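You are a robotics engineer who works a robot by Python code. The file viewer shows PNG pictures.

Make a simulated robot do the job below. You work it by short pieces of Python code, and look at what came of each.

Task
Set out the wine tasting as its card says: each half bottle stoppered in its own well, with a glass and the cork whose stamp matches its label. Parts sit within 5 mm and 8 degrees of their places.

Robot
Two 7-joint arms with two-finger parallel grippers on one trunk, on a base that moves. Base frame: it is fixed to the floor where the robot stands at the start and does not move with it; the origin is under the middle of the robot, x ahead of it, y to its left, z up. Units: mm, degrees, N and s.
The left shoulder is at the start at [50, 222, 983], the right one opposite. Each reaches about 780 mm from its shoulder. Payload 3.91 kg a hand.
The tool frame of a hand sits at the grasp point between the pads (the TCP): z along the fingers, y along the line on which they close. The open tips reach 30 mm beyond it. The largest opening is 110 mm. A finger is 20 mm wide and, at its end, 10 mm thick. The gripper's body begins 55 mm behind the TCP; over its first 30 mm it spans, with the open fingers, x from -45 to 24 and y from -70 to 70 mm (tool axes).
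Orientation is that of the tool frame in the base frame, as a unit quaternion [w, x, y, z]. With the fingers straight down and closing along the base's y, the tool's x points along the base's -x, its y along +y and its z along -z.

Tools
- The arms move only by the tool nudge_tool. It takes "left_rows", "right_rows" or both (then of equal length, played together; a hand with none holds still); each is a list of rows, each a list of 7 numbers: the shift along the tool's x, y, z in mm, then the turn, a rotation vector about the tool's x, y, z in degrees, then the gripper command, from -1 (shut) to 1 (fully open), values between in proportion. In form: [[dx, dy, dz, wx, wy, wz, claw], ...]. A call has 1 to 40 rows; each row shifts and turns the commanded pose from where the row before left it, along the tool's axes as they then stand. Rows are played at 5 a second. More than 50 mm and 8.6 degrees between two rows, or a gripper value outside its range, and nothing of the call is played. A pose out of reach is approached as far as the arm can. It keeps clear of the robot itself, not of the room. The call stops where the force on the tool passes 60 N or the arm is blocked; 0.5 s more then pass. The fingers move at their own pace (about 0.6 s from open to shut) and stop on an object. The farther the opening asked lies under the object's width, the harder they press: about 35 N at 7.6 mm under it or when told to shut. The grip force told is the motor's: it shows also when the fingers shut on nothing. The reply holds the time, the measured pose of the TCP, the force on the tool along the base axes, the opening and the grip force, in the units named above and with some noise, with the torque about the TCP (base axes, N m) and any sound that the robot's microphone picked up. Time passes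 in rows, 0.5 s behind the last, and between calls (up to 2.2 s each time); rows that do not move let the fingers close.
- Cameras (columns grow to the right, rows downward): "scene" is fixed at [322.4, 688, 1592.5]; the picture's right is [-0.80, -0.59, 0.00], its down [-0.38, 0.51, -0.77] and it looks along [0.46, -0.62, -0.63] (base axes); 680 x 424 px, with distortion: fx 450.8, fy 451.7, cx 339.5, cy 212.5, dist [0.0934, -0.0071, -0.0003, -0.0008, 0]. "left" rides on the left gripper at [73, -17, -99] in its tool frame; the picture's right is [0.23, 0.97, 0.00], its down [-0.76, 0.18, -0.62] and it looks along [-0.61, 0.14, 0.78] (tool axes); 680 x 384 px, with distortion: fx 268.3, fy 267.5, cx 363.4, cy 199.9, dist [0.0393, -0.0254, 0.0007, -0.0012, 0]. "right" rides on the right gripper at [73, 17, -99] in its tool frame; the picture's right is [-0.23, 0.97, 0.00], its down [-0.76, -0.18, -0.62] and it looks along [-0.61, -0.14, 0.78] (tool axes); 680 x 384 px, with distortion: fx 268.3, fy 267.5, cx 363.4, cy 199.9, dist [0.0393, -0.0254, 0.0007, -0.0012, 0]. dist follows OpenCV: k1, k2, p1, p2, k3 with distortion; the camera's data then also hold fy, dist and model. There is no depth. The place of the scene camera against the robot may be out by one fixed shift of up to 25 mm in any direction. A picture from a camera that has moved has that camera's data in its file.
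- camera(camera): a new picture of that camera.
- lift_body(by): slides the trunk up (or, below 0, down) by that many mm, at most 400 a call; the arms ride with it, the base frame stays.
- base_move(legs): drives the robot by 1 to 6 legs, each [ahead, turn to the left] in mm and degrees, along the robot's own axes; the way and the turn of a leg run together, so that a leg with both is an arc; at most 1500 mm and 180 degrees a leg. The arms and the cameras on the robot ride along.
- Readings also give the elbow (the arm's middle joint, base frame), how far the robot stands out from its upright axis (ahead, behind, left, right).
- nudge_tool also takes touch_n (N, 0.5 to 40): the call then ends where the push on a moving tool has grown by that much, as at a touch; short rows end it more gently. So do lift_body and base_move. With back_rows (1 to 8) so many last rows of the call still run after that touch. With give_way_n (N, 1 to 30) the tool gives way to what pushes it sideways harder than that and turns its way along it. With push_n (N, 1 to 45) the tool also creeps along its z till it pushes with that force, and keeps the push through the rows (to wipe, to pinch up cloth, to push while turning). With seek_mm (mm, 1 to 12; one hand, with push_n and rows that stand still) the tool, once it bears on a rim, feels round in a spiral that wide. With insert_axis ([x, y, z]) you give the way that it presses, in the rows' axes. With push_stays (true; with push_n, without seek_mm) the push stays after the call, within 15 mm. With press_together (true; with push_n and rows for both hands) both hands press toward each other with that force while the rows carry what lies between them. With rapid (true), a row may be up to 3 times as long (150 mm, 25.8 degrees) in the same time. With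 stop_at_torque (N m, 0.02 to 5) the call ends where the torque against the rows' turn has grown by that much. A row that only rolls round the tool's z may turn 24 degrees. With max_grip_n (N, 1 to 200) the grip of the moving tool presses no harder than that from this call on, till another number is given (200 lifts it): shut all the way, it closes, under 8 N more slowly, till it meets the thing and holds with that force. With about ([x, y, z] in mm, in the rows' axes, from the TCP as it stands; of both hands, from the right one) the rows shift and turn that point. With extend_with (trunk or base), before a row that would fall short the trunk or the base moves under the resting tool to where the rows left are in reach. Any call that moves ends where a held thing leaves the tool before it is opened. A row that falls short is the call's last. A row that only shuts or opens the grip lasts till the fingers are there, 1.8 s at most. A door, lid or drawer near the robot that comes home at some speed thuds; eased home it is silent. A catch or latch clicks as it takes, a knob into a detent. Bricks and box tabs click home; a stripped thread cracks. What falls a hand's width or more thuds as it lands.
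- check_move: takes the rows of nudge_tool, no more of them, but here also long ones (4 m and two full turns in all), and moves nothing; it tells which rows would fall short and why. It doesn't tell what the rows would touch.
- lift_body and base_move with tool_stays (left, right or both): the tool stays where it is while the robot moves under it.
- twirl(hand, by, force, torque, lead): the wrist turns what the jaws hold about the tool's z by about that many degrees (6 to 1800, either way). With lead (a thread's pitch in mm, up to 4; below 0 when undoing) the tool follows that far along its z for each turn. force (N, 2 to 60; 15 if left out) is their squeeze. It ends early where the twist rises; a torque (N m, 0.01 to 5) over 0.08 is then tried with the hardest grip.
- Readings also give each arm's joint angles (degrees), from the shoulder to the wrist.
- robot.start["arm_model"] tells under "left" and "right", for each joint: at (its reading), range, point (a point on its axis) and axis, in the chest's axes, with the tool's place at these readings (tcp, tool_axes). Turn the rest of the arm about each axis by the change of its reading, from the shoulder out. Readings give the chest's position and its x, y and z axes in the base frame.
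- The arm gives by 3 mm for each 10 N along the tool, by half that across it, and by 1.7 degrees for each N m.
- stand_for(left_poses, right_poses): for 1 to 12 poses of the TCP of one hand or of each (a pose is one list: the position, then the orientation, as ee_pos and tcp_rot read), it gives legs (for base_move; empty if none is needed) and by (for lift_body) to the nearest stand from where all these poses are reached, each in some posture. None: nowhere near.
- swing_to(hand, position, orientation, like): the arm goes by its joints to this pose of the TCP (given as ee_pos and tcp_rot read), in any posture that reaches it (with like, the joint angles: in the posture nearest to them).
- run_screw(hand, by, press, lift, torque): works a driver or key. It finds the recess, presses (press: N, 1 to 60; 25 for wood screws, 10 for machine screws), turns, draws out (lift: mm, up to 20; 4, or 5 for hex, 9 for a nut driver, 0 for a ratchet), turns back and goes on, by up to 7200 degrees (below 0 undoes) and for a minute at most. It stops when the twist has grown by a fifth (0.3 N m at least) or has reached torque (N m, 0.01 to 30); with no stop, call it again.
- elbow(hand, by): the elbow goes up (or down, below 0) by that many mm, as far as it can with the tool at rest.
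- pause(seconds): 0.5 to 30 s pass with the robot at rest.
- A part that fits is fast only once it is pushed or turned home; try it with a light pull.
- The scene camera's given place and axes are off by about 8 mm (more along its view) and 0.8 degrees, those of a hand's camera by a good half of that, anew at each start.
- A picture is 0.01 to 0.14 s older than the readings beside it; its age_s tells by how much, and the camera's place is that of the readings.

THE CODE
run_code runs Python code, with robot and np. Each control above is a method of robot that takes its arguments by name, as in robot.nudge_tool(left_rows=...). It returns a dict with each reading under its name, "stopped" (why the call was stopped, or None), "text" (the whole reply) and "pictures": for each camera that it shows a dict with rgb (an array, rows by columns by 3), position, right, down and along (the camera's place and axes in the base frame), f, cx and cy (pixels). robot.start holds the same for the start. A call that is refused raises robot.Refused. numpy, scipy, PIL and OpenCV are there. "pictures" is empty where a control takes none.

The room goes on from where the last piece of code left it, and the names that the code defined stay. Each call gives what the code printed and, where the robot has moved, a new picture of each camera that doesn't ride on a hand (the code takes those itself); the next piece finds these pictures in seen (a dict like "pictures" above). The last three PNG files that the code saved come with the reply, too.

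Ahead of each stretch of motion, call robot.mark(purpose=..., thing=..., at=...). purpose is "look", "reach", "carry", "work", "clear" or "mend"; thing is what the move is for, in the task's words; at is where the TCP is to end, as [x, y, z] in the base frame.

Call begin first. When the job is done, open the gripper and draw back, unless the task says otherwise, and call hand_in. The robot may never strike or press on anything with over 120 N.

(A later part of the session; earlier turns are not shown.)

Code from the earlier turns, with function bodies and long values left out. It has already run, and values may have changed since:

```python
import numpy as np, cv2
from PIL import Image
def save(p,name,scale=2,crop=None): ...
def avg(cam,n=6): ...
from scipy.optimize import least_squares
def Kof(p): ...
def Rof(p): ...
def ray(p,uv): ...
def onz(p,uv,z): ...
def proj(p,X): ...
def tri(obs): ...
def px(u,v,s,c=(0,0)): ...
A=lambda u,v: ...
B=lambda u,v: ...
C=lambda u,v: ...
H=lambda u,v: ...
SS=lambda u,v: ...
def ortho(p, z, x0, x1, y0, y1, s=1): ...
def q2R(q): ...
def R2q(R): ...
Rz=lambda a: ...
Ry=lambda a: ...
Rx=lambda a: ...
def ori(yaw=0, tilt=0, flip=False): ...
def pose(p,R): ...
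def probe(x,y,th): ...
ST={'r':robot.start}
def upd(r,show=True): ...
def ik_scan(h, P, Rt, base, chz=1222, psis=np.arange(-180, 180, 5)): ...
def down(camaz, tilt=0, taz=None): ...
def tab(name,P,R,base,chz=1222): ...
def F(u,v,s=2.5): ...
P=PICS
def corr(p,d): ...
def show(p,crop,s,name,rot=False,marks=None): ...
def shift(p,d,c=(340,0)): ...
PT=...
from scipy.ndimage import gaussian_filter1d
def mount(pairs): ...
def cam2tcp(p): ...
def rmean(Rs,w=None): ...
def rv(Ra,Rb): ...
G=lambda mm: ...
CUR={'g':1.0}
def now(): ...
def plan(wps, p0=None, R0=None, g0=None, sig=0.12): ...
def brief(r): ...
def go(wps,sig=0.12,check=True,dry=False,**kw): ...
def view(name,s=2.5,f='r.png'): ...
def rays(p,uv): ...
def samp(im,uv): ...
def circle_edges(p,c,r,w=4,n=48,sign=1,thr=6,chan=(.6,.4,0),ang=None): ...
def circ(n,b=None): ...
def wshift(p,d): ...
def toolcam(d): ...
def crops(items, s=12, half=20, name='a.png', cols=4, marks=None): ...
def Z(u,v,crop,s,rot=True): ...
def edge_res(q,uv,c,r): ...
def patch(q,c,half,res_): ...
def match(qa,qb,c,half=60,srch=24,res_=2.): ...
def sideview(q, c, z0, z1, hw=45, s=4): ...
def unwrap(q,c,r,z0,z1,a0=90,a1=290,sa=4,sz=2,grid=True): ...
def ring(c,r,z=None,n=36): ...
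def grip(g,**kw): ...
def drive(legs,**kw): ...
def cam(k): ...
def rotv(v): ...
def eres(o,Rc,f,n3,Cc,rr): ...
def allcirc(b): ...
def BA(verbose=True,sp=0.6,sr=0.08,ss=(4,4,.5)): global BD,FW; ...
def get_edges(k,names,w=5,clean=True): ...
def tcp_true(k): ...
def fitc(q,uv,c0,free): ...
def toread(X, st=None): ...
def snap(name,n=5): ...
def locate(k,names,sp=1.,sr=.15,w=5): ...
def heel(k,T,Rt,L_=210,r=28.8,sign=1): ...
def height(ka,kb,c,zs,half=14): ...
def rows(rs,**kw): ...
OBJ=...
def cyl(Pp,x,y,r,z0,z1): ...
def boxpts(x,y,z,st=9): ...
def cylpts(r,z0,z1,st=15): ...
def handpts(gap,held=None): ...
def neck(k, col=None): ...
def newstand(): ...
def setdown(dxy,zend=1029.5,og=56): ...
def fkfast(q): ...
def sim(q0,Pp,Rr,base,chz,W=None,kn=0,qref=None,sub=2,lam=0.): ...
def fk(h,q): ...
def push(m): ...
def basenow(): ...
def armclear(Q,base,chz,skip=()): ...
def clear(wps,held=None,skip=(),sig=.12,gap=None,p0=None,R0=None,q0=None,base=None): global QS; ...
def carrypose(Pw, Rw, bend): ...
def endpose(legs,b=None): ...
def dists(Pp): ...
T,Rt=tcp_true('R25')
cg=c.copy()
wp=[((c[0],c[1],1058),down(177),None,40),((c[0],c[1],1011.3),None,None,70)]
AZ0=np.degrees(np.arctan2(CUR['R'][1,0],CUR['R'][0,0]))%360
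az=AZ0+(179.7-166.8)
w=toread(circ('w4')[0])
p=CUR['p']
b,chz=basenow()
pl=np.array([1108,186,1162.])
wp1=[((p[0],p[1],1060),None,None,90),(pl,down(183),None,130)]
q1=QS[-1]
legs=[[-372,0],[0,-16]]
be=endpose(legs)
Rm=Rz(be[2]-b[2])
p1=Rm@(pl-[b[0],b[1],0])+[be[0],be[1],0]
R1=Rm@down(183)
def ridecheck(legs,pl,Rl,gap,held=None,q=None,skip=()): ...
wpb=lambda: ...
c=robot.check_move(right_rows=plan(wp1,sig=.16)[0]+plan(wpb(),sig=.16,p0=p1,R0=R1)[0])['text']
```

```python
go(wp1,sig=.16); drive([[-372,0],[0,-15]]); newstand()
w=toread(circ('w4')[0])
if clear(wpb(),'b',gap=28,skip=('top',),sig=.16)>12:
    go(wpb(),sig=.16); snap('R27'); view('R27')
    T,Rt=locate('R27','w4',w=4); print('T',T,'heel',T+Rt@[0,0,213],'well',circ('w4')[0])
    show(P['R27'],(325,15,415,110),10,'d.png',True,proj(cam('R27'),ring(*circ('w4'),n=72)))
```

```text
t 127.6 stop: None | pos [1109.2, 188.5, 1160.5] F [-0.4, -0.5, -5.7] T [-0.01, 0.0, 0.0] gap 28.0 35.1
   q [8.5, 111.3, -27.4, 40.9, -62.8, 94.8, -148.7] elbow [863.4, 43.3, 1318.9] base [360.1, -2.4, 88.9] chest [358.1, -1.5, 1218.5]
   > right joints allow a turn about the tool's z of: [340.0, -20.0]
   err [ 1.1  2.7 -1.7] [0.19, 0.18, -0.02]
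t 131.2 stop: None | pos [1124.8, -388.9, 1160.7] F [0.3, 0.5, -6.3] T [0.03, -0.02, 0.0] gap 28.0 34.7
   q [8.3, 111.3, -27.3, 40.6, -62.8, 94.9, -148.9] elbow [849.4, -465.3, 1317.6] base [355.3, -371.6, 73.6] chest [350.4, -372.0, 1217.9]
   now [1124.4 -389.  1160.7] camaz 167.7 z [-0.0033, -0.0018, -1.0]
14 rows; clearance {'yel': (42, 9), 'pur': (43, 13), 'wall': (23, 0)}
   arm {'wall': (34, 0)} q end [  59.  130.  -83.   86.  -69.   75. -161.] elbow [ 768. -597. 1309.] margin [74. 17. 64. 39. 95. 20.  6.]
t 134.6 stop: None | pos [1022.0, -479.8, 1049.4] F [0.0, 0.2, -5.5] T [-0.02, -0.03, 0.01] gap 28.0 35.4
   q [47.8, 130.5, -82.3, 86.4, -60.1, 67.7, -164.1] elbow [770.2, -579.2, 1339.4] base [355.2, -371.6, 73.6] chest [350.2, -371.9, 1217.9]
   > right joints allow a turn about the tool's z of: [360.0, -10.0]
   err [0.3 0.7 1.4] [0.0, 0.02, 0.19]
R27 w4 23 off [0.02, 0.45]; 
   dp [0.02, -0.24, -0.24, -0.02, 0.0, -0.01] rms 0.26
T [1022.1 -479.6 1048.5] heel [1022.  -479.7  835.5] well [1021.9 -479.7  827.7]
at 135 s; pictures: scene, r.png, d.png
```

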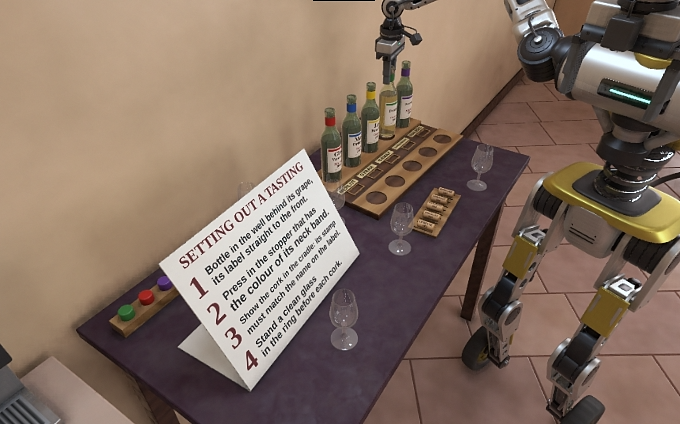

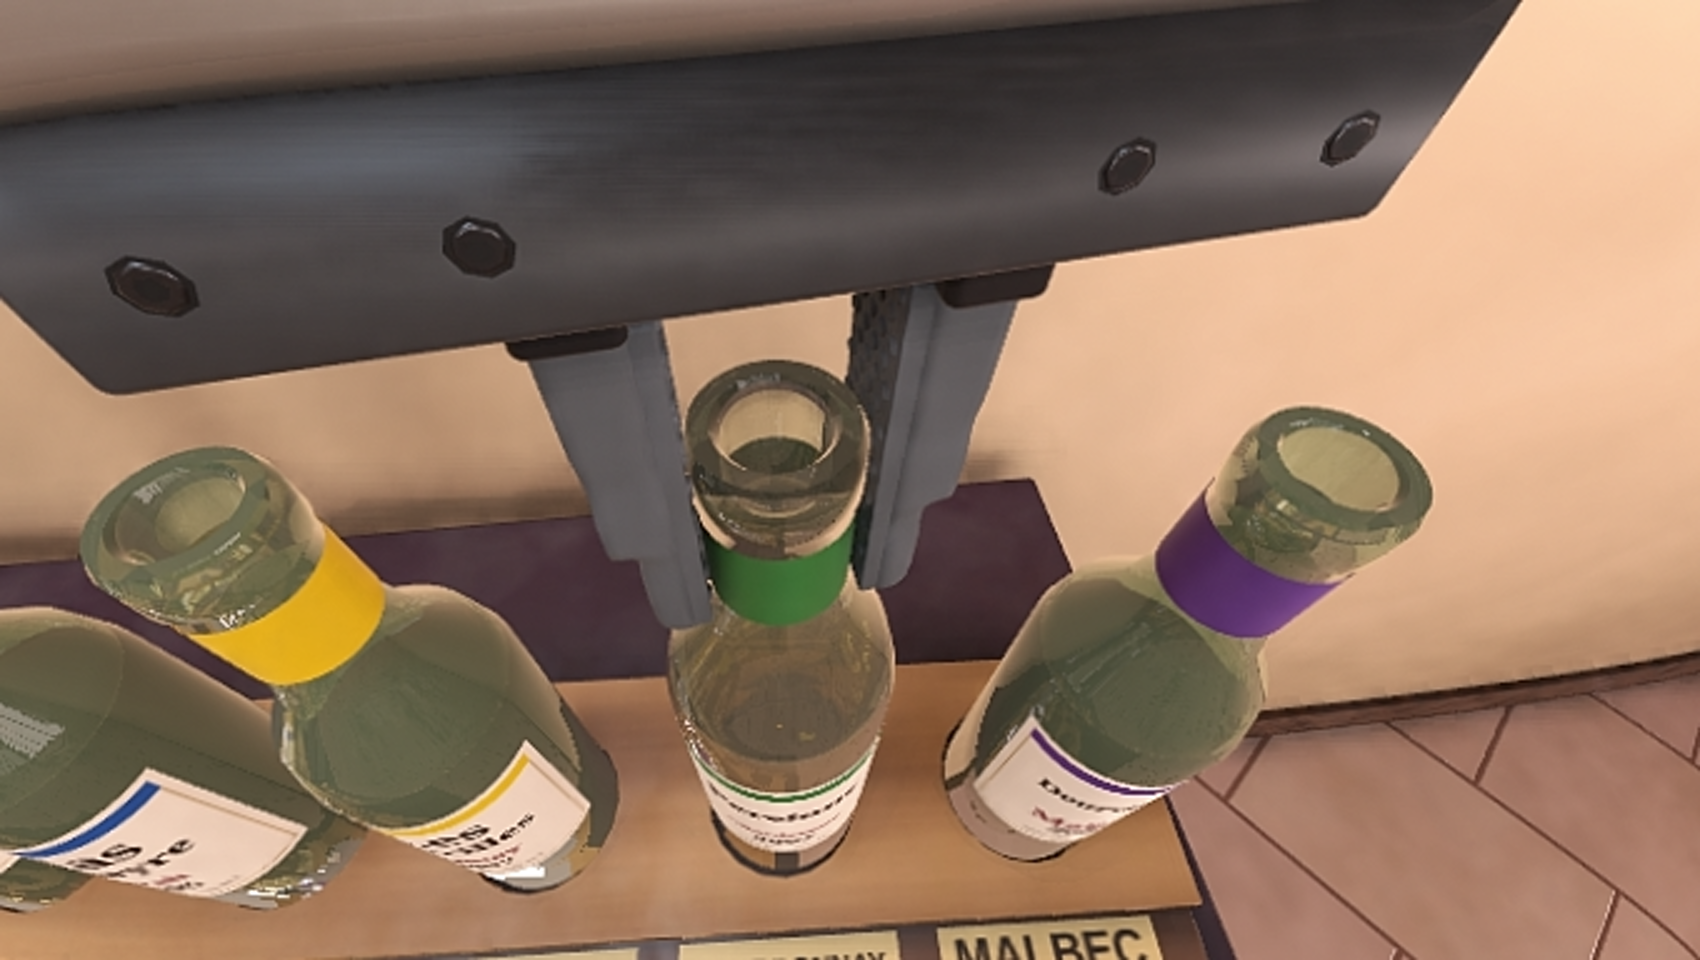

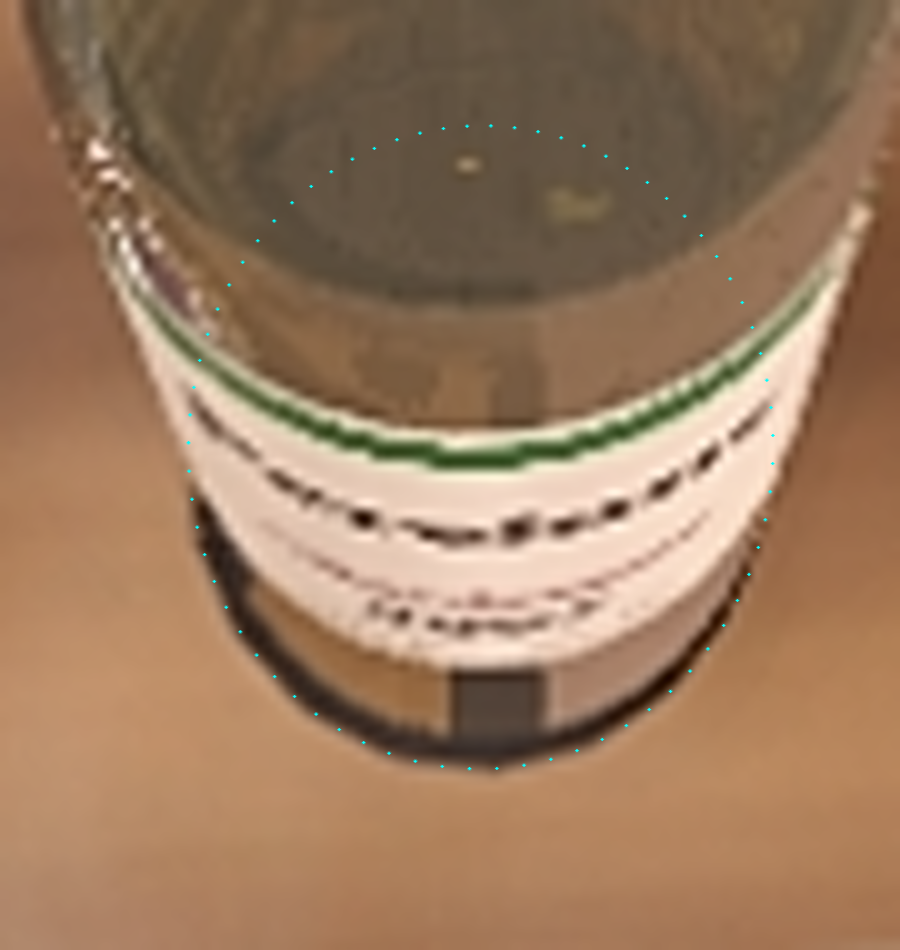

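```python
r=setdown((1.0,.8),zend=1030)
if r['right_ee_pos'][2]<1034:
    robot.mark(purpose='clear',thing='half bottle with the green band',at=[965,-490,1050])
    grip(G(56)); snap('R28'); OBJ['green']=['b',*circ('w4')[0][:2],818]
    T,Rt=locate('R28','w4',w=3)
    im=np.hstack([cv2.resize(P[k]['rgb'][25:250,315:420][::-1,::-1],None,fx=5,fy=5,interpolation=cv2.INTER_CUBIC) for k in ('R27','R28')])
    Image.fromarray(im).save('a.png')
    Image.fromarray(np.vstack([unwrap(cam('R28'),OBJ[n][1:3],29.1,850,950,90,270,sa=6,sz=2.5) for n in ('blue','yel','green','pur')])).save('b.png')
```

```text
t 136.4 stop: None | pos [1023.6, -477.9, 1031.3] F [0.0, 0.0, -3.8] T [0.03, -0.03, 0.0] gap 28.0 35.3
   q [48.3, 129.1, -84.8, 86.5, -60.7, 65.0, -163.8] elbow [774.1, -577.5, 1330.8] base [355.2, -371.6, 73.6] chest [349.9, -371.9, 1218.0]
   > right joints allow a turn about the tool's z of: [360.0, -10.0]
   err [-0.1 -0.1  2.3] [0.04, -0.12, 0.1]
t 137.6 stop: None | pos [1023.1, -478.4, 1032.0] F [0.2, 0.3, 0.8] T [-0.02, -0.02, 0.0] gap 55.9 0.0
   q [48.4, 128.9, -84.9, 86.4, -60.7, 64.9, -163.9] elbow [774.4, -576.3, 1335.0] base [355.2, -371.6, 73.6] chest [351.1, -372.1, 1217.0]
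   > left_mean force: [0.02, 0.08, 0.04]
   > right_mean force: [0.05, 0.11, -0.87]
   > right joints allow a turn about the tool's z of: [360.0, -10.0]
   d [-0.3 -0.3 -0.2] [0.02, 0.02, -0.01]
R28 w4 23 off [0.1, 0.46]; 
   dp [-0.04, -0.3, -0.22, -0.03, 0.01, -0.01] rms 0.14
at 138 s; pictures: scene, a.png, b.png
```

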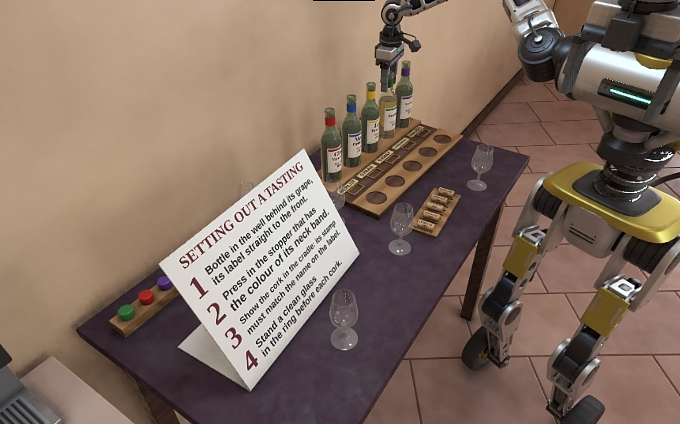

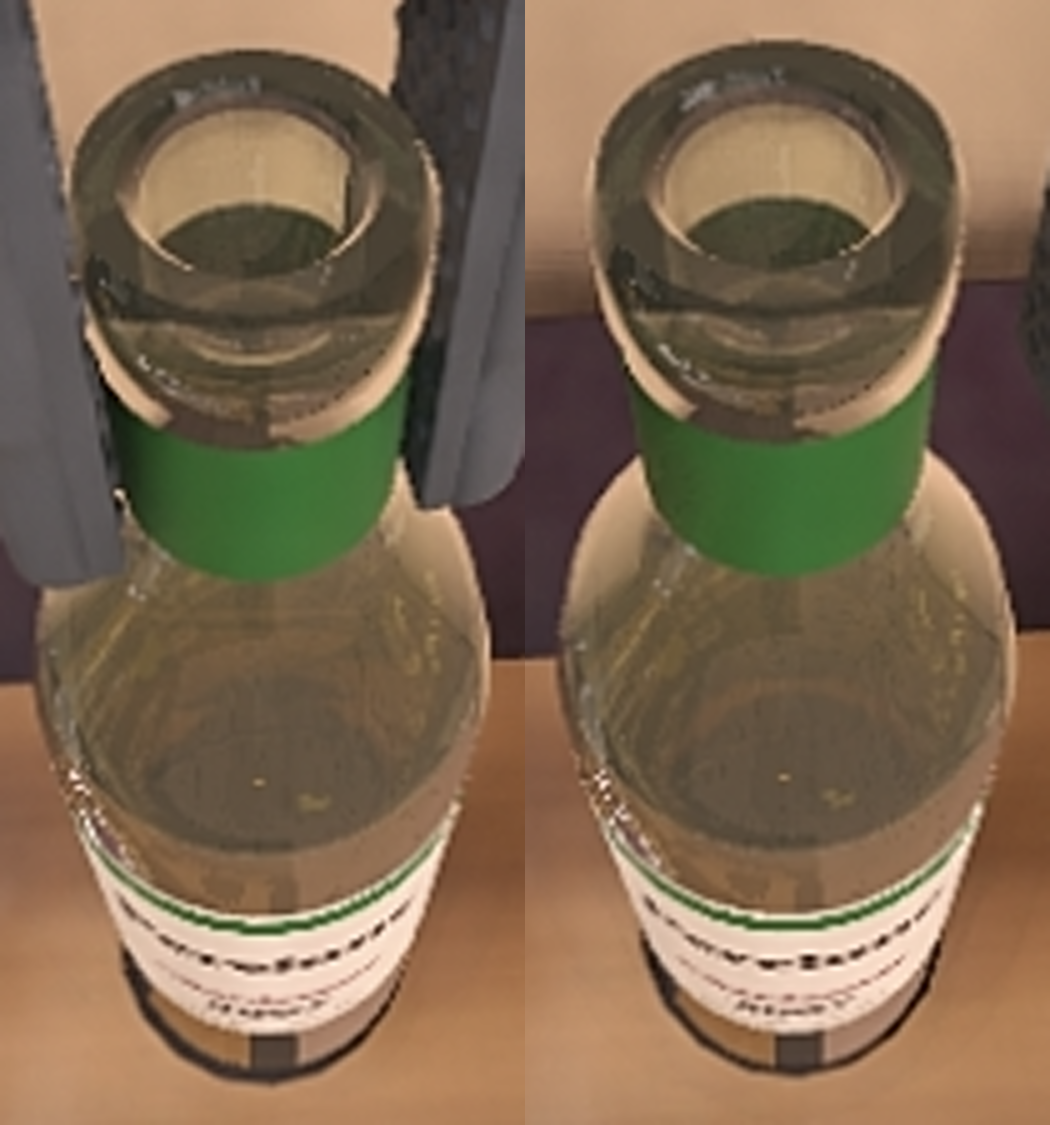

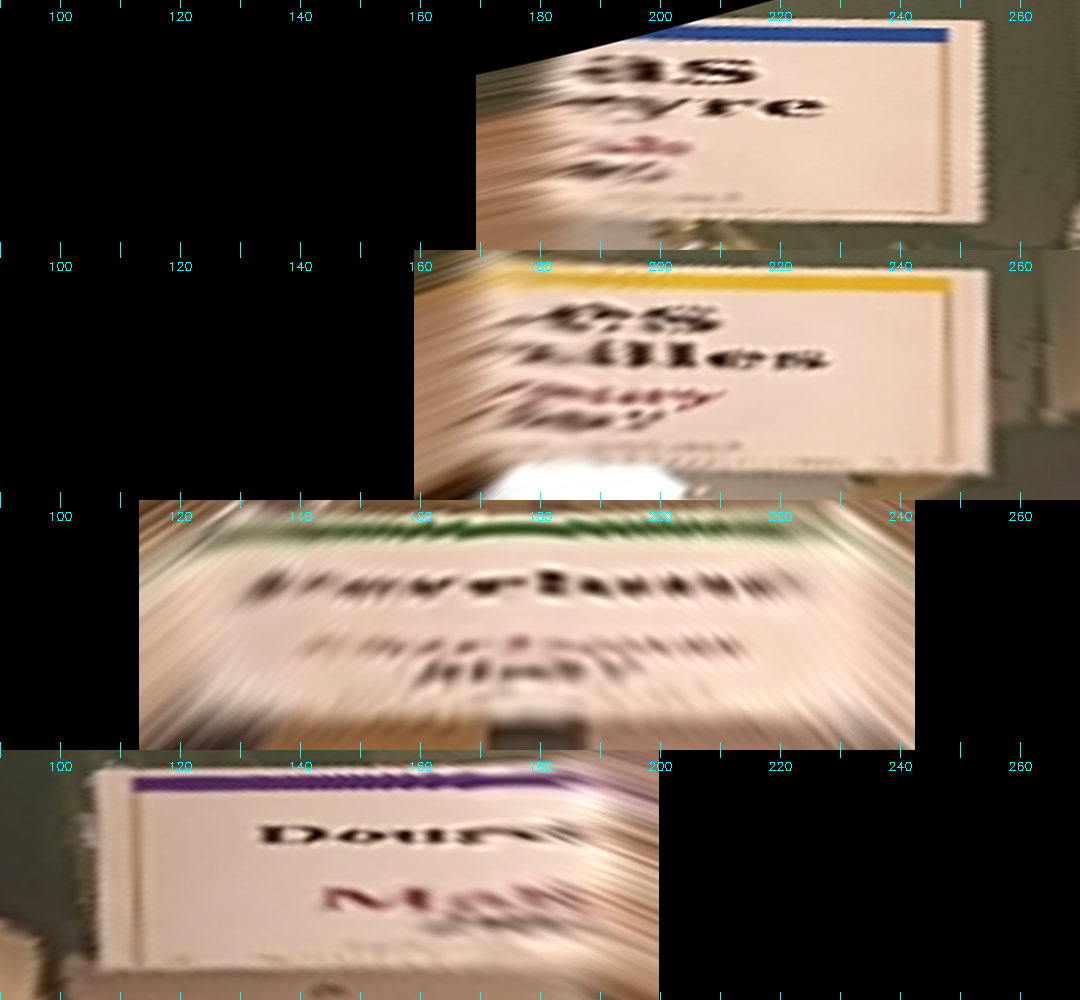

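```python
q=cam('S0'); b0=onz(q,C(333,1305),798); print('rack front-left foot',b0)
for z in (815,820,825,830): print(z,onz(q,C(322,1275),z),onz(q,C(237,1207),z))
cr12=(440,30,680,200)
print('corner',tri([(cam('R25'),F(640,857)),(cam('R26'),F(617,850)),(cam('R12'),Z(190,815,cr12,7))]))
print('front corner R12',onz(cam('R12'),F(72,886),798),[onz(cam('R12'),Z(55,1160,cr12,7),z) for z in (820,825,830)])
for z in (835,840,845,850): print(z,'yel',onz(cam('R25'),F(562,935),z),'R26',onz(cam('R26'),F(523,941),z))
Image.fromarray(np.hstack([sideview(q,onz(q,uv,842),790,880,hw=30,s=8) for uv in (C(337,1133),C(455,1042),C(568,962))])).save('a.png')
show(P['R25'],(410,0,540,50),12,'b.png',True); show(P['R26'],(410,0,560,50),11,'c.png',True)
```

```text
rack front-left foot [1040.2  500.7  798. ]
815 [1039.   499.9  815. ] [1088.5  500.2  815. ]
820 [1034.5  501.1  820. ] [1083.6  501.4  820. ]
825 [1030.   502.3  825. ] [1078.8  502.7  825. ]
830 [1025.5  503.6  830. ] [1074.   503.9  830. ]
corner (array([1093.2,  253.4,  823.2]), [array([ 0.2, -0.1]), array([-0.3,  0.7]), array([ 0.3, -0.5])])
front corner R12 [1050.   250.7  798. ] [array([1050.5,  253.6,  820. ]), array([1049.4,  248.7,  825. ]), array([1048.3,  243.9,  830. ])]
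835 yel [1073.2  284.2  835. ] R26 [1073.   283.7  835. ]
840 yel [1072.5  283.   840. ] R26 [1072.3  282.3  840. ]
845 yel [1071.9  281.8  845. ] R26 [1071.6  280.8  845. ]
850 yel [1071.2  280.6  850. ] R26 [1070.9  279.4  850. ]
Traceback (most recent call last):
  File "code61", line 8, in <module>
    Image.fromarray(np.hstack([sideview(q,onz(q,uv,842),790,880,hw=30,s=8) for uv in (C(337,1133),C(455,1042),C(568,962))])).save('a.png')
                               ~~~~~~~~^^^^^^^^^^^^^^^^^^^^^^^^^^^^^^^^^^^
  File "code21", line 9, in sideview
    for u in range(-40,41,10): im[::8,int((u+hw)*s)]=(0,255,255)
                               ~~^^^^^^^^^^^^^^^^^^^
IndexError: index 480 is out of bounds for axis 1 with size 480
at 138 s; pictures: none, as the robot has not moved
```

```python
Image.fromarray(np.hstack([sideview(q,onz(q,uv,842),790,880,hw=41,s=7) for uv in (C(337,1133),C(455,1042),C(568,962))])).save('a.png')
for uv in (C(337,1133),C(455,1042),C(568,962)): print(onz(q,uv,842))
show(P['R25'],(410,0,540,50),12,'b.png',True); show(P['R26'],(410,0,560,50),11,'c.png',True)
```

```text
[1063.4  469.8  842. ]
[1066.1  422.1  842. ]
[1065.8  375.1  842. ]
at 138 s; pictures: a.png, b.png, c.png
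```

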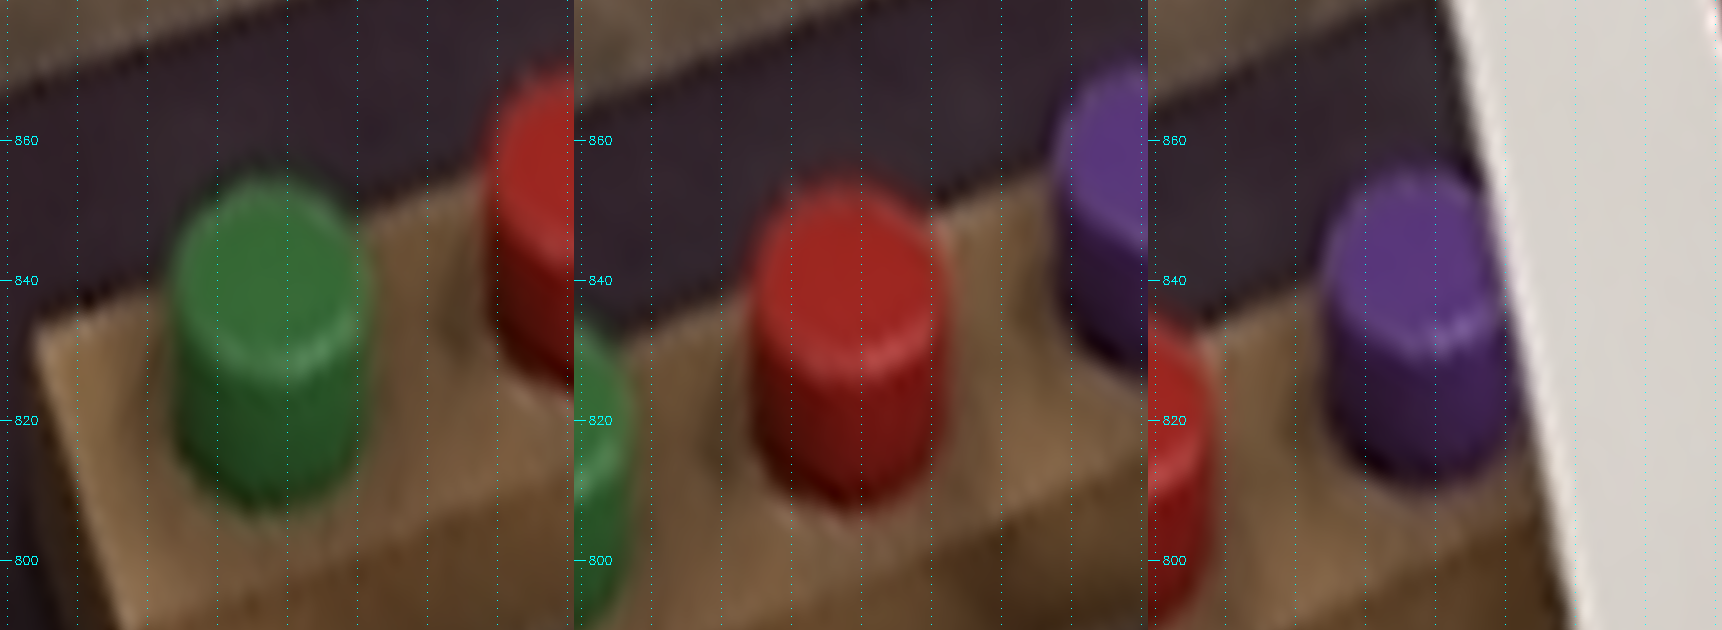

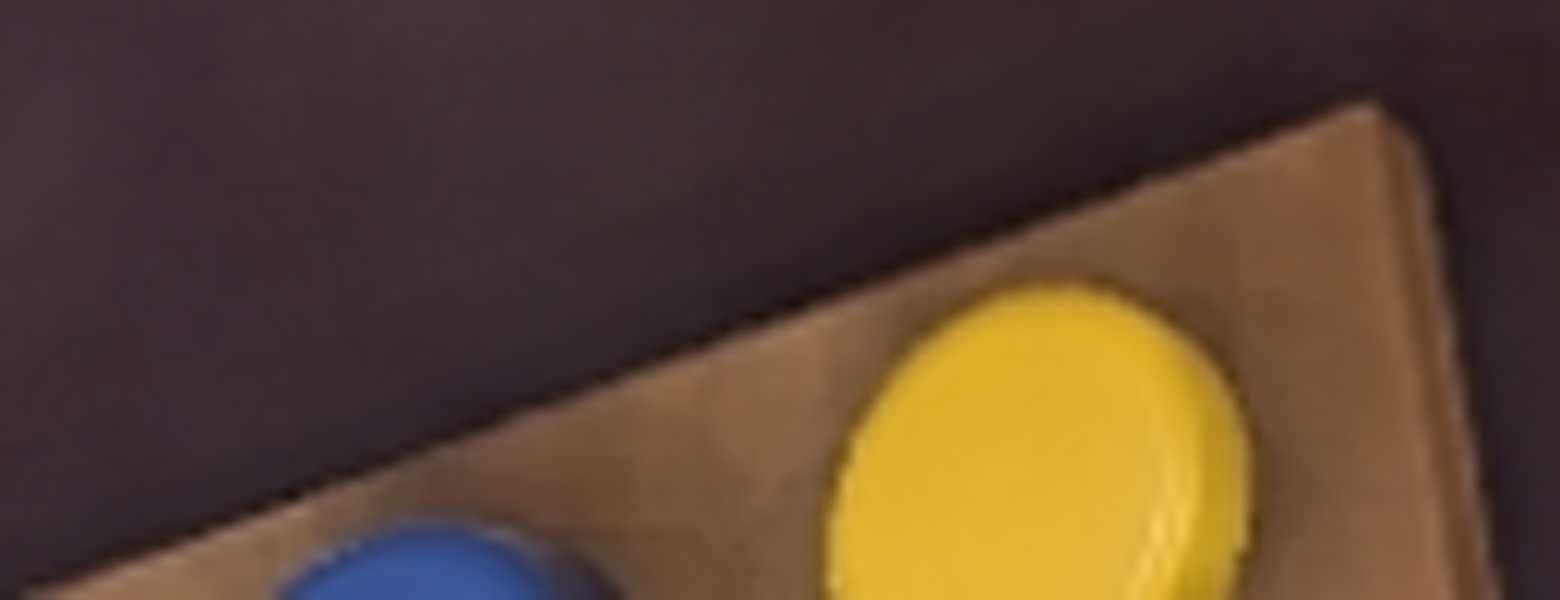

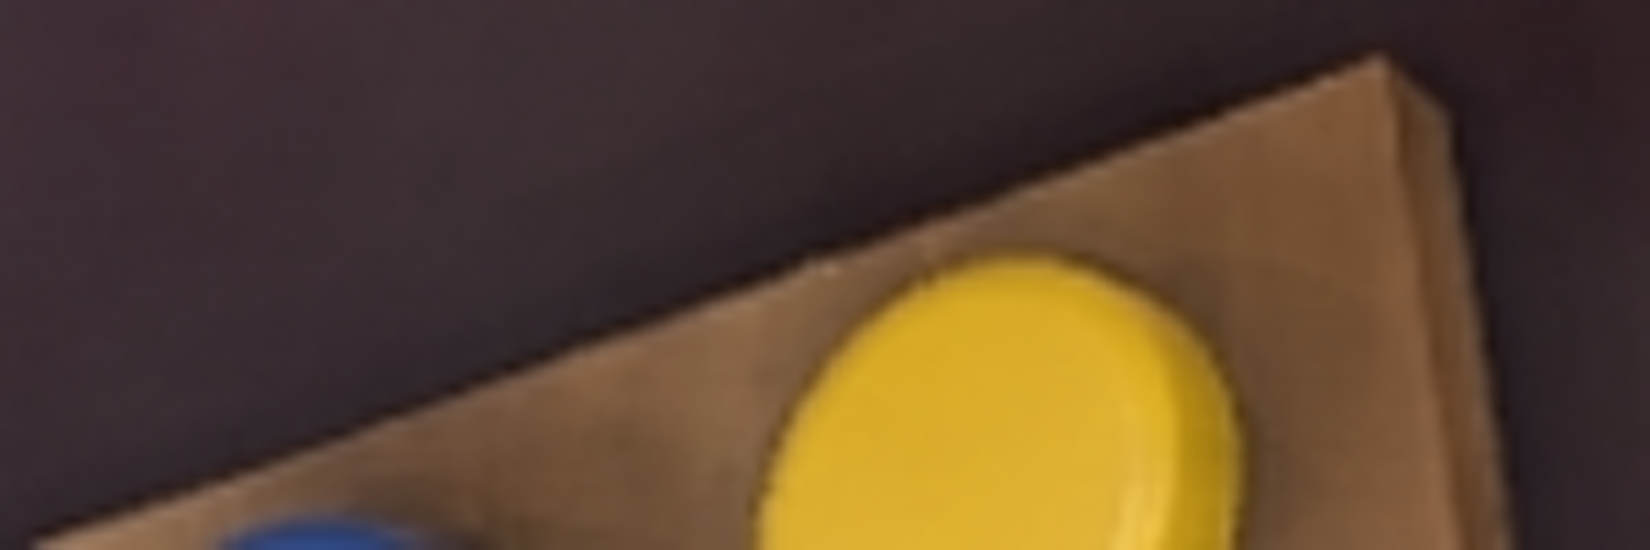

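```python
STP={'yel':(1072,281.5),'blue':(1070,328.5),'pur':(1067.5,375.5),'red':(1065.3,422.5),'green':(1063,469.5)}
print('wheels',onz(cam('S0'),(478,351),90),onz(cam('S0'),(590,412),90))
def probe2(x,y,th):
    Rb=Rz(th); o=np.array([x,y,0.])
    mk=lambda side:[pose(o+Rb@(np.array([50,222*side,1183.])+Rz(az)@np.array([735,0,0.])),Rb@ori(az,90,True)) for az in (-15*side,45*side,110*side)]
    r=robot.stand_for(left_poses=mk(1),right_poses=mk(-1))
    return None if r['legs'] is None else np.round(endpose(r['legs']))
for s in ((360,150,90),(360,190,90),(360,230,90),(330,230,90),(360,190,105)): print(s,probe2(*s))
for n,yb in (('yel',60),('blue',100),('pur',140),('red',180),('green',180)):
    out=[]
    for x in ik_scan('right',(*STP[n],855),down(93),(362,yb,90),1218,[-90,-75,-60,-45,-30,-15,0]):
        if x[1][5]>0 and -70<x[1][0]<130 and x[1][1]>30:
            pts=fk('right',x[1])[2]@Rz(90).T+[362,yb,1218]; t=np.linspace(0,1,30)[:,None]
            out.append((int(x[0]),round(dists(pts[3]+(pts[5]-pts[3])*t)['card'].min()),round(x[1][3])))
    print(n,out)
```

```text
wheels [ 527.  -418.7   90. ] [ 146.2 -424.4   90. ]
(360, 150, 90) [356. 174.  89.]
(360, 190, 90) None
(360, 230, 90) None
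(330, 230, 90) None
(360, 190, 105) None
yel [(-90, 43, 51), (-75, 61, 51), (-60, 75, 51), (-45, 86, 51), (-30, 93, 51), (-15, 96, 51)]
blue [(-90, 44, 51), (-75, 62, 51), (-60, 77, 51), (-45, 88, 51)]
pur [(-90, 46, 51), (-75, 64, 51), (-60, 79, 51), (-45, 90, 51)]
red [(-90, 47, 51), (-75, 66, 51), (-60, 81, 51), (-45, 92, 51)]
green [(-90, 48, 41), (-75, 62, 41), (-60, 74, 41), (-45, 83, 41)]
at 138 s; pictures: scene
```

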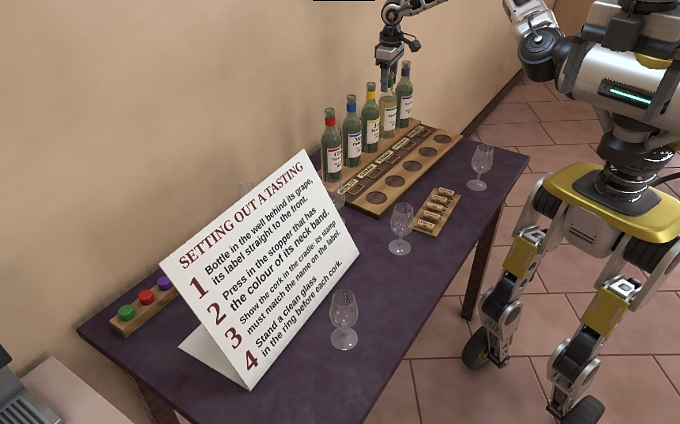

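```python
def psi_of(q):
    pts=fk('right',q)[2]; S,E,W=pts[1],pts[3],pts[5]; u=(W-S)/np.linalg.norm(W-S); up=np.array([0,0,1.])-u[2]*u; up/=np.linalg.norm(up)
    return np.degrees(np.arctan2((E-S)@np.cross(up,u),(E-S)@up))
print(psi_of(ST['r']['right_joint angles']))
legs=[[70,22],[365,-6]]; be=endpose(legs); print(be); chz=basenow()[1]
tgt=np.array([*STP['yel'],1125.]); pp,RR=carrypose(tgt,down(93),be); print(pp)
wp1=[((1022,-479,1090),None,None,120),(pp,RR,G(50),170)]
a=clear(wp1,sig=.14); q1=QS[-1]; print(psi_of(q1)); ridecheck(legs,pp,RR,50,None,q1)
wp2=[((*STP['yel'],900),down(93),None,150),((*STP['yel'],855),None,None,60)]
clear(wp2,p0=tgt,R0=down(93),q0=q1,base=(be,chz)); print(psi_of(QS[-1]))
print(robot.check_move(right_rows=plan(wp1)[0]+plan(wp2,p0=tgt,R0=down(93))[0])['text'])
```

```text
-52.27599753224287
(np.float64(340.9030419869713), np.float64(61.61516770339409), np.float64(89.62565722779871))
[1114.5 -362.3 1125. ]
21 rows; clearance {'yel': (32, 7), 'pur': (37, 0), 'green': (12, 3), 'wall': (20, 20)}
   arm {'wall': (43, 21)} q end [ 10. 112. -35.  51. -58.  87. -52.] elbow [ 847. -467. 1320.] margin [ 76.  16.  62.  49. 100.  28.   8.]
-59.61370227058189
   ride {'wall': 16, 'arm wall': 39}
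14 rows; clearance {'wall': (34, 0), 'top': (27, 13)}
   arm {'card': (11, 14), 'wall': (54, 14)} q end [ 15.  82. -48.  39. -68.  63. -55.] elbow [ 856.  135. 1166.] margin [ 76.  35.  98.  37.  96.  28. 117.]
-60.865436289721536
every row is in reach
at 138 s; pictures: scene
```

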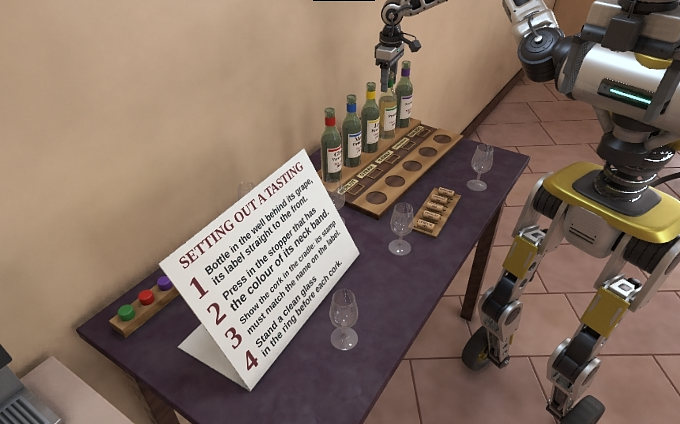

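```python
legs=[[60,15],[410,1]]; be=endpose(legs); print(be)
tgt=np.array([*STP['yel'],1135.]); pp,RR=carrypose(tgt,down(100),be); print(pp)
wp1=[((1022,-479,1095),None,None,120),(pp,RR,G(50),170)]
a=clear(wp1,sig=.14); q1=QS[-1]; print(psi_of(q1)); a2=ridecheck(legs,pp,RR,50,None,q1)
robot.mark(purpose='reach',thing='yellow stopper',at=[*STP['yel'],855])
if min(a,a2)>8:
    go(wp1,sig=.14); drive(legs); newstand(); print(psi_of(ST['r']['right_joint angles']))
    snap('R29'); view('R29')
    wp2=[((*STP['yel'],900),down(93),None,150),((*STP['yel'],855),None,None,60)]
    clear(wp2); print(psi_of(QS[-1]))
```

```text
(np.float64(366.586010225686), np.float64(96.95965047610599), np.float64(89.62565722779871))
[1080.1 -389.1 1135. ]
20 rows; clearance {'yel': (35, 0), 'pur': (37, 0), 'green': (12, 3)}
   arm {} q end [ 23. 122. -52.  66. -53.  82. -57.] elbow [ 817. -502. 1353.] margin [ 89.  15.  62.  58. 100.  33.   8.]
-53.869002052487446
   ride {'wall': 29}
t 142.0 stop: None | pos [1079.3, -388.0, 1135.1] F [-0.6, -0.4, 0.3] T [-0.01, -0.01, -0.01] gap 51.2 0.0
   q [12.1, 126.1, -54.4, 65.8, -40.5, 76.2, -62.6] elbow [812.2, -480.3, 1378.3] base [355.2, -371.6, 73.6] chest [351.0, -372.1, 1217.1]
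   > right joints allow a turn about the tool's z of: [280.0, -120.0]
   err [-0.3  0.9 -0.4] [0.0, -0.08, 0.07]
t 145.7 stop: None | pos [1069.3, 287.6, 1133.7] F [-0.7, -0.3, 0.1] T [-0.02, 0.02, -0.01] gap 51.2 0.1
   q [12.1, 126.0, -54.5, 65.8, -40.6, 76.2, -62.7] elbow [836.7, 124.5, 1379.5] base [366.3, 94.7, 90.1] chest [364.6, 98.1, 1218.6]
   now [1069.4  287.  1134.5] camaz 100.4 z [0.0002, -0.0028, -1.0]
-40.10337169255484
15 rows; clearance {'wall': (31, 0), 'top': (27, 14)}
   arm {'card': (47, 15), 'wall': (55, 15)} q end [  8.  95. -65.  58. -47.  49. -55.] elbow [ 885.  156. 1225.] margin [ 74.  21.  82.  56. 117.  39. 109.]
-35.621426195370155
at 146 s; pictures: scene, r.png
```

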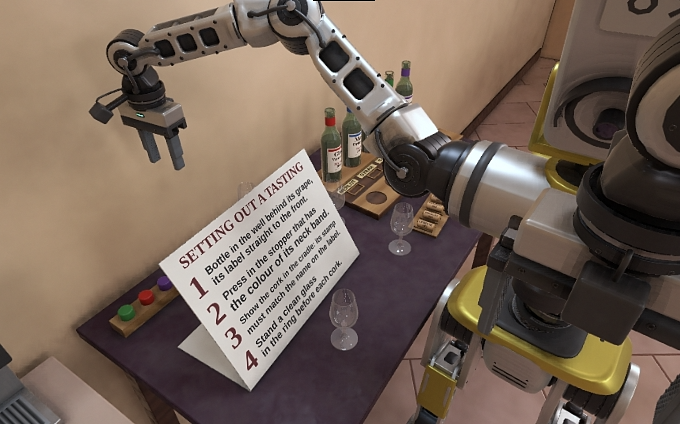

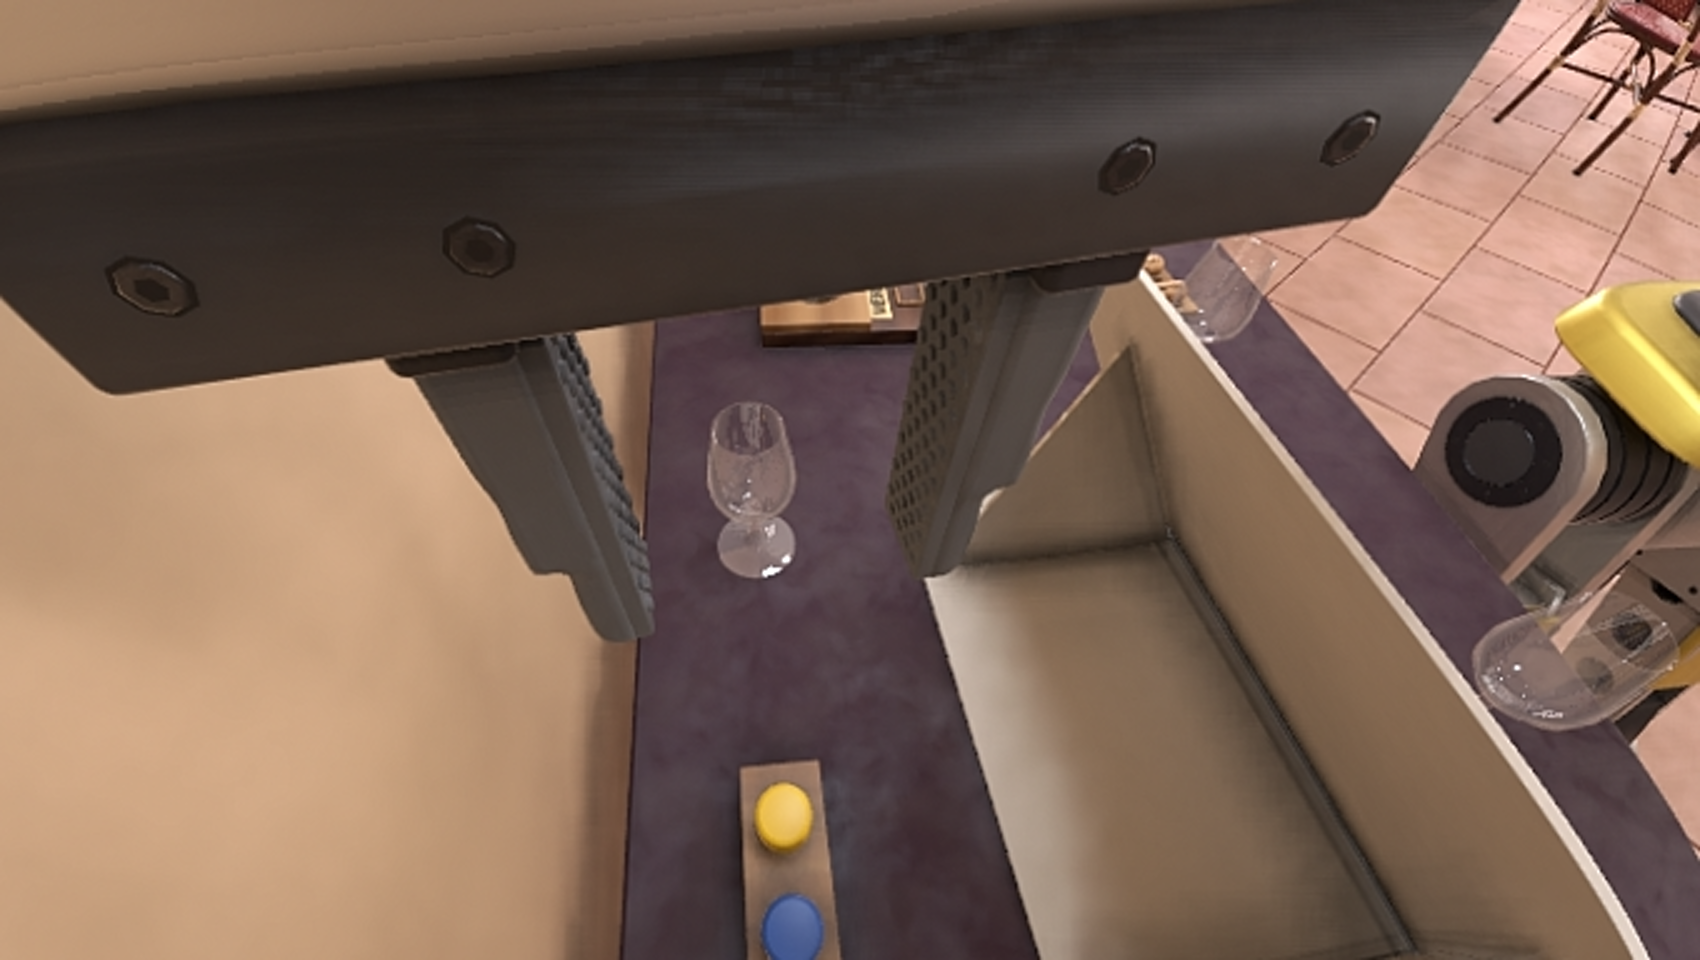

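```python
print(tri([(cam('R29'),F(783,815)),(cam('R25'),F(562,935)),(cam('R26'),F(523,941))]))
c=onz(cam('R29'),F(783,815),842); print(c,onz(cam('R29'),F(792,927),842),'stand',onz(cam('R29'),F(927,578),800),onz(cam('R29'),F(1040,958),800))
c=c+CUR['p']-tcp_true('R29')[0]
wp2=[((c[0],c[1],930),down(93),None,160),((c[0],c[1],876),None,None,90)]
if clear(wp2)>15:
    go(wp2); print(psi_of(ST['r']['right_joint angles'])); snap('R30'); view('R30')
```

```text
(array([1070.8,  281.6,  845. ]), [array([1.5, 0.4]), array([-0.3, -1.3]), array([ 1. , -1.6])])
[1068.9  281.6  842. ] [1066.5  328.2  842. ] stand [960.9 127.  800. ] [942. 343. 800.]
12 rows; clearance {'wall': (31, 0)}
   arm {'wall': (57, 1)} q end [  8.  98. -65.  62. -46.  49. -54.] elbow [ 884.  153. 1246.] margin [ 74.  21.  82.  60. 118.  39. 109.]
t 148.6 stop: None | pos [1069.4, 281.1, 875.8] F [-0.2, -0.4, 0.7] T [0.01, 0.01, 0.05] gap 51.2 0.0
   q [9.0, 98.6, -65.9, 61.8, -46.0, 48.7, -54.6] elbow [880.7, 153.4, 1247.4] base [366.3, 95.1, 90.1] chest [364.6, 98.1, 1218.6]
   > right joints allow a turn about the tool's z of: [260.0, -120.0]
   err [ 0.4 -0.3 -0.3] [0.04, 0.18, -0.22]
-34.496805255084105
at 149 s; pictures: scene, r.png
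```

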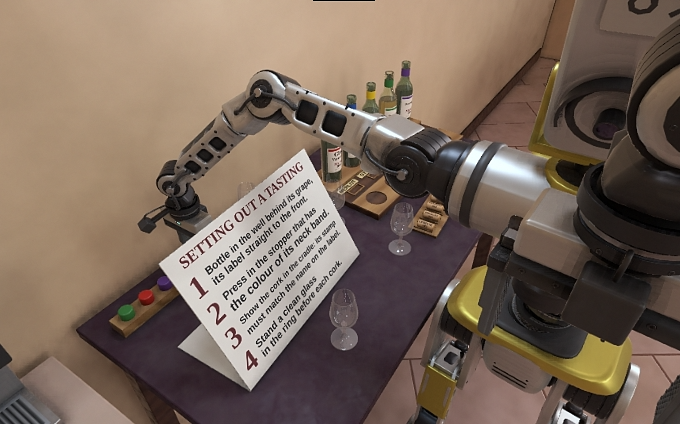

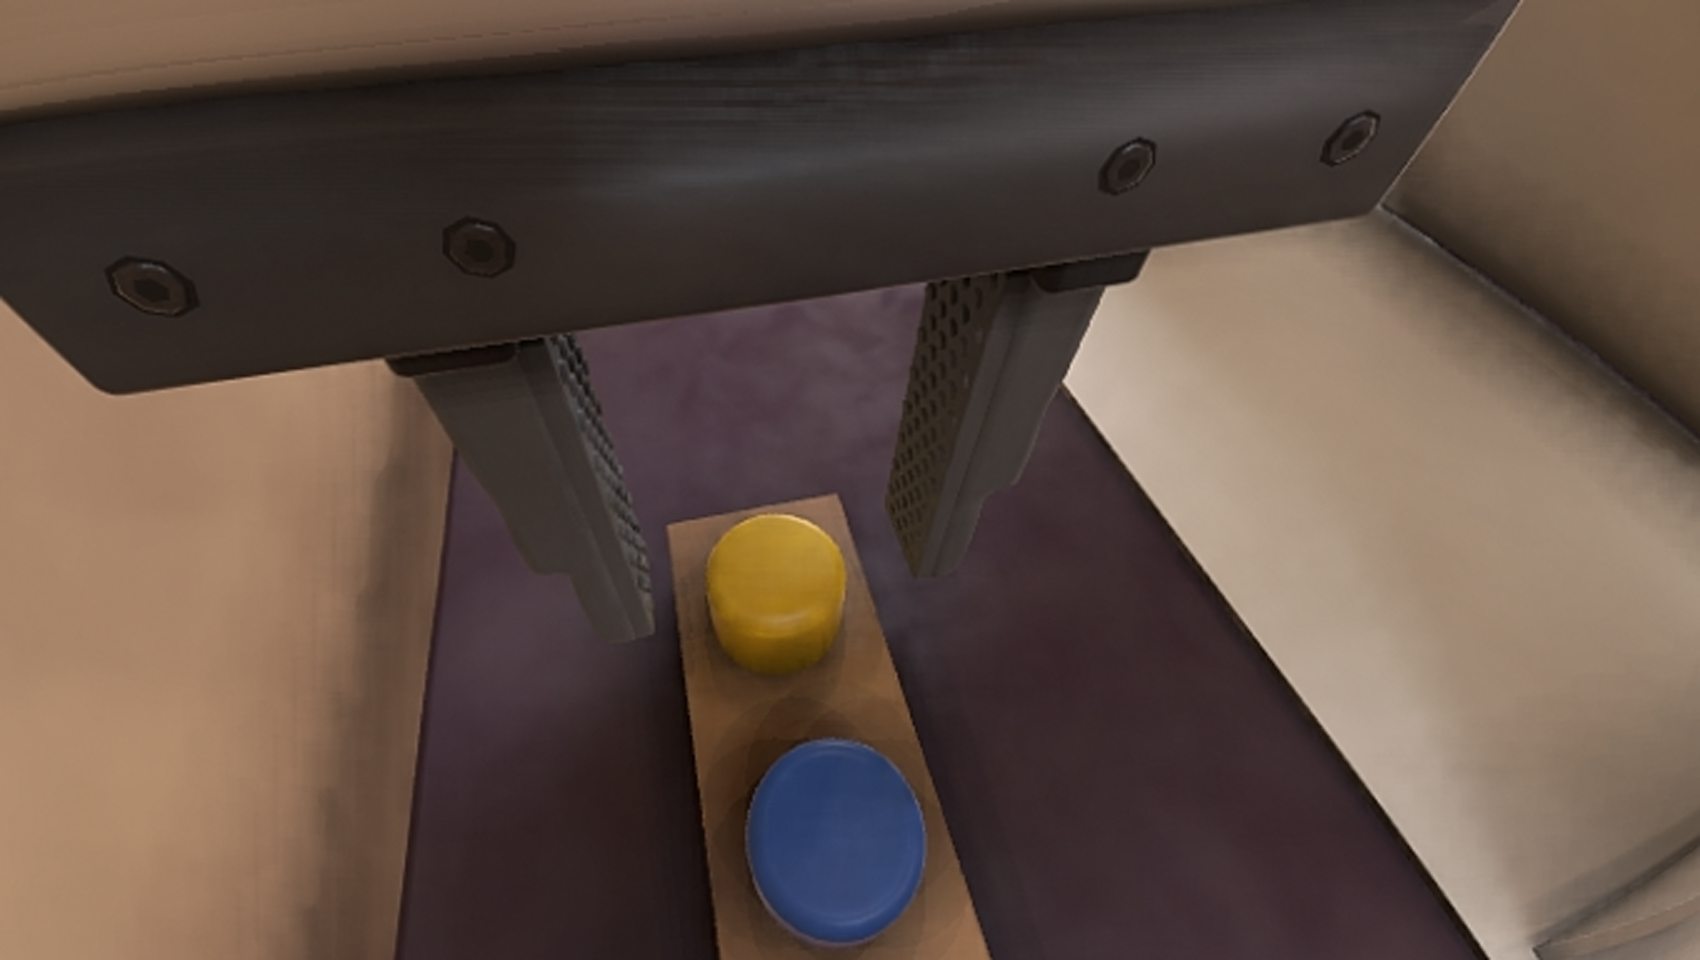

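```python
from scipy.spatial import ConvexHull
def hull_res(q,X,uv):
    Hh=ConvexHull(proj(q,X)).equations; return (uv@Hh[:,:2].T+Hh[:,2]).max(1)
def outline(q,X,w=5,step=3,thr=5):
    # colour edges near the model's outline
    u=proj(q,X); hv=u[ConvexHull(u).vertices]; hv=np.r_[hv,hv[:1]]; s=np.r_[0,np.cumsum(np.linalg.norm(np.diff(hv,axis=0),axis=1))]
    ss=np.arange(0,s[-1],step); pt=np.c_[np.interp(ss,s,hv[:,0]),np.interp(ss,s,hv[:,1])]
    tg=np.roll(pt,-1,0)-np.roll(pt,1,0); nr=np.c_[tg[:,1],-tg[:,0]]; nr/=np.linalg.norm(nr,axis=1)[:,None]; t=np.arange(-w,w+.01,.25); out=[]
    Hh,Ww=q['rgb'].shape[:2]
    for a,n in zip(pt,nr):
        uv=a+np.outer(t,n)
        if uv.min()<1 or uv[:,0].max()>Ww-2 or uv[:,1].max()>Hh-2: continue
        c=samp(q['rgb'],uv); c=np.c_[c/(c.sum(1,keepdims=True)+30)*500,c.mean(1)*.5]
        g=np.linalg.norm(gaussian_filter1d(c,2.5,axis=0,order=1,mode='nearest'),axis=1)*4; i=np.argmax(g)
        if 2<i<len(t)-3 and g[i]>thr: out.append(a+n*(t[i]+.25*(g[i-1]-g[i+1])/(2*(g[i-1]-2*g[i]+g[i+1])-1e-9)))
    return np.array(out)
def capm(c,r=14.,h=19.): return np.vstack([ring(c,r-1.5,c[2],48),ring(c,r,c[2]-1.5,48),ring(c,r,c[2]-h,48)])
def fitcap(ks,cs,r=14.,h=19.,free_dims=False,w=5):
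    cs=np.array(cs,float); x=np.r_[cs[:,:2].ravel(),cs[0,2],r,h]; n=len(cs)
    un=lambda x:[np.r_[x[2*i:2*i+2],x[2*n]] for i in range(n)]
    for it in range(2):
        E=[(k,i,outline(cam(k),capm(un(x)[i],*x[-2:]),w=w if it==0 else 2.5)) for k in ks for i in range(n)]; E=[e for e in E if len(e[2])>8]; x0=x.copy(); Qs={k:cam(k) for k in ks}
        f=lambda x:np.concatenate([hull_res(Qs[k],capm(un(x)[i],*x[-2:]),e)/.5 for k,i,e in E]+[(x[-3:]-x0[-3:])/(5 if free_dims else .02)])
        s=least_squares(f,x,loss='cauchy',diff_step=None); x=s.x
    print('   fit',x.round(2).tolist(),'rms %.2f'%(.5*np.sqrt(np.median(s.fun**2)))); return un(x),x[-2:],E
cs,dim,E=fitcap(['R29','R30'],[[1069,281.6,843],[1066.7,328.4,843]],free_dims=True)
print('TCP',tcp_true('R30')[0])
print('rack corners',tri([(cam('R29'),F(741,767)),(cam('R30'),F(667,525)),(cam('R25'),F(640,857))]),tri([(cam('R29'),F(818,761)),(cam('R30'),F(837,494))]))
show(P['R30'],(295,0,425,190),6,'a.png',True,np.vstack([e for k,i,e in E if k=='R30']))
```

```text
fit [1069.43, 280.03, 1067.12, 329.18, 839.94, 15.02, 18.19] rms 0.28
TCP [1069.1  281.4  875.9]
rack corners (array([1092.4,  253.2,  824. ]), [array([ 0.8, -0. ]), array([-0.8,  0.4]), array([ 0. , -0.7])]) (array([1048.6,  252.1,  825.1]), [array([0.2, 0.1]), array([-0.5, -0.1])])
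at 149 s; pictures: a.png
```

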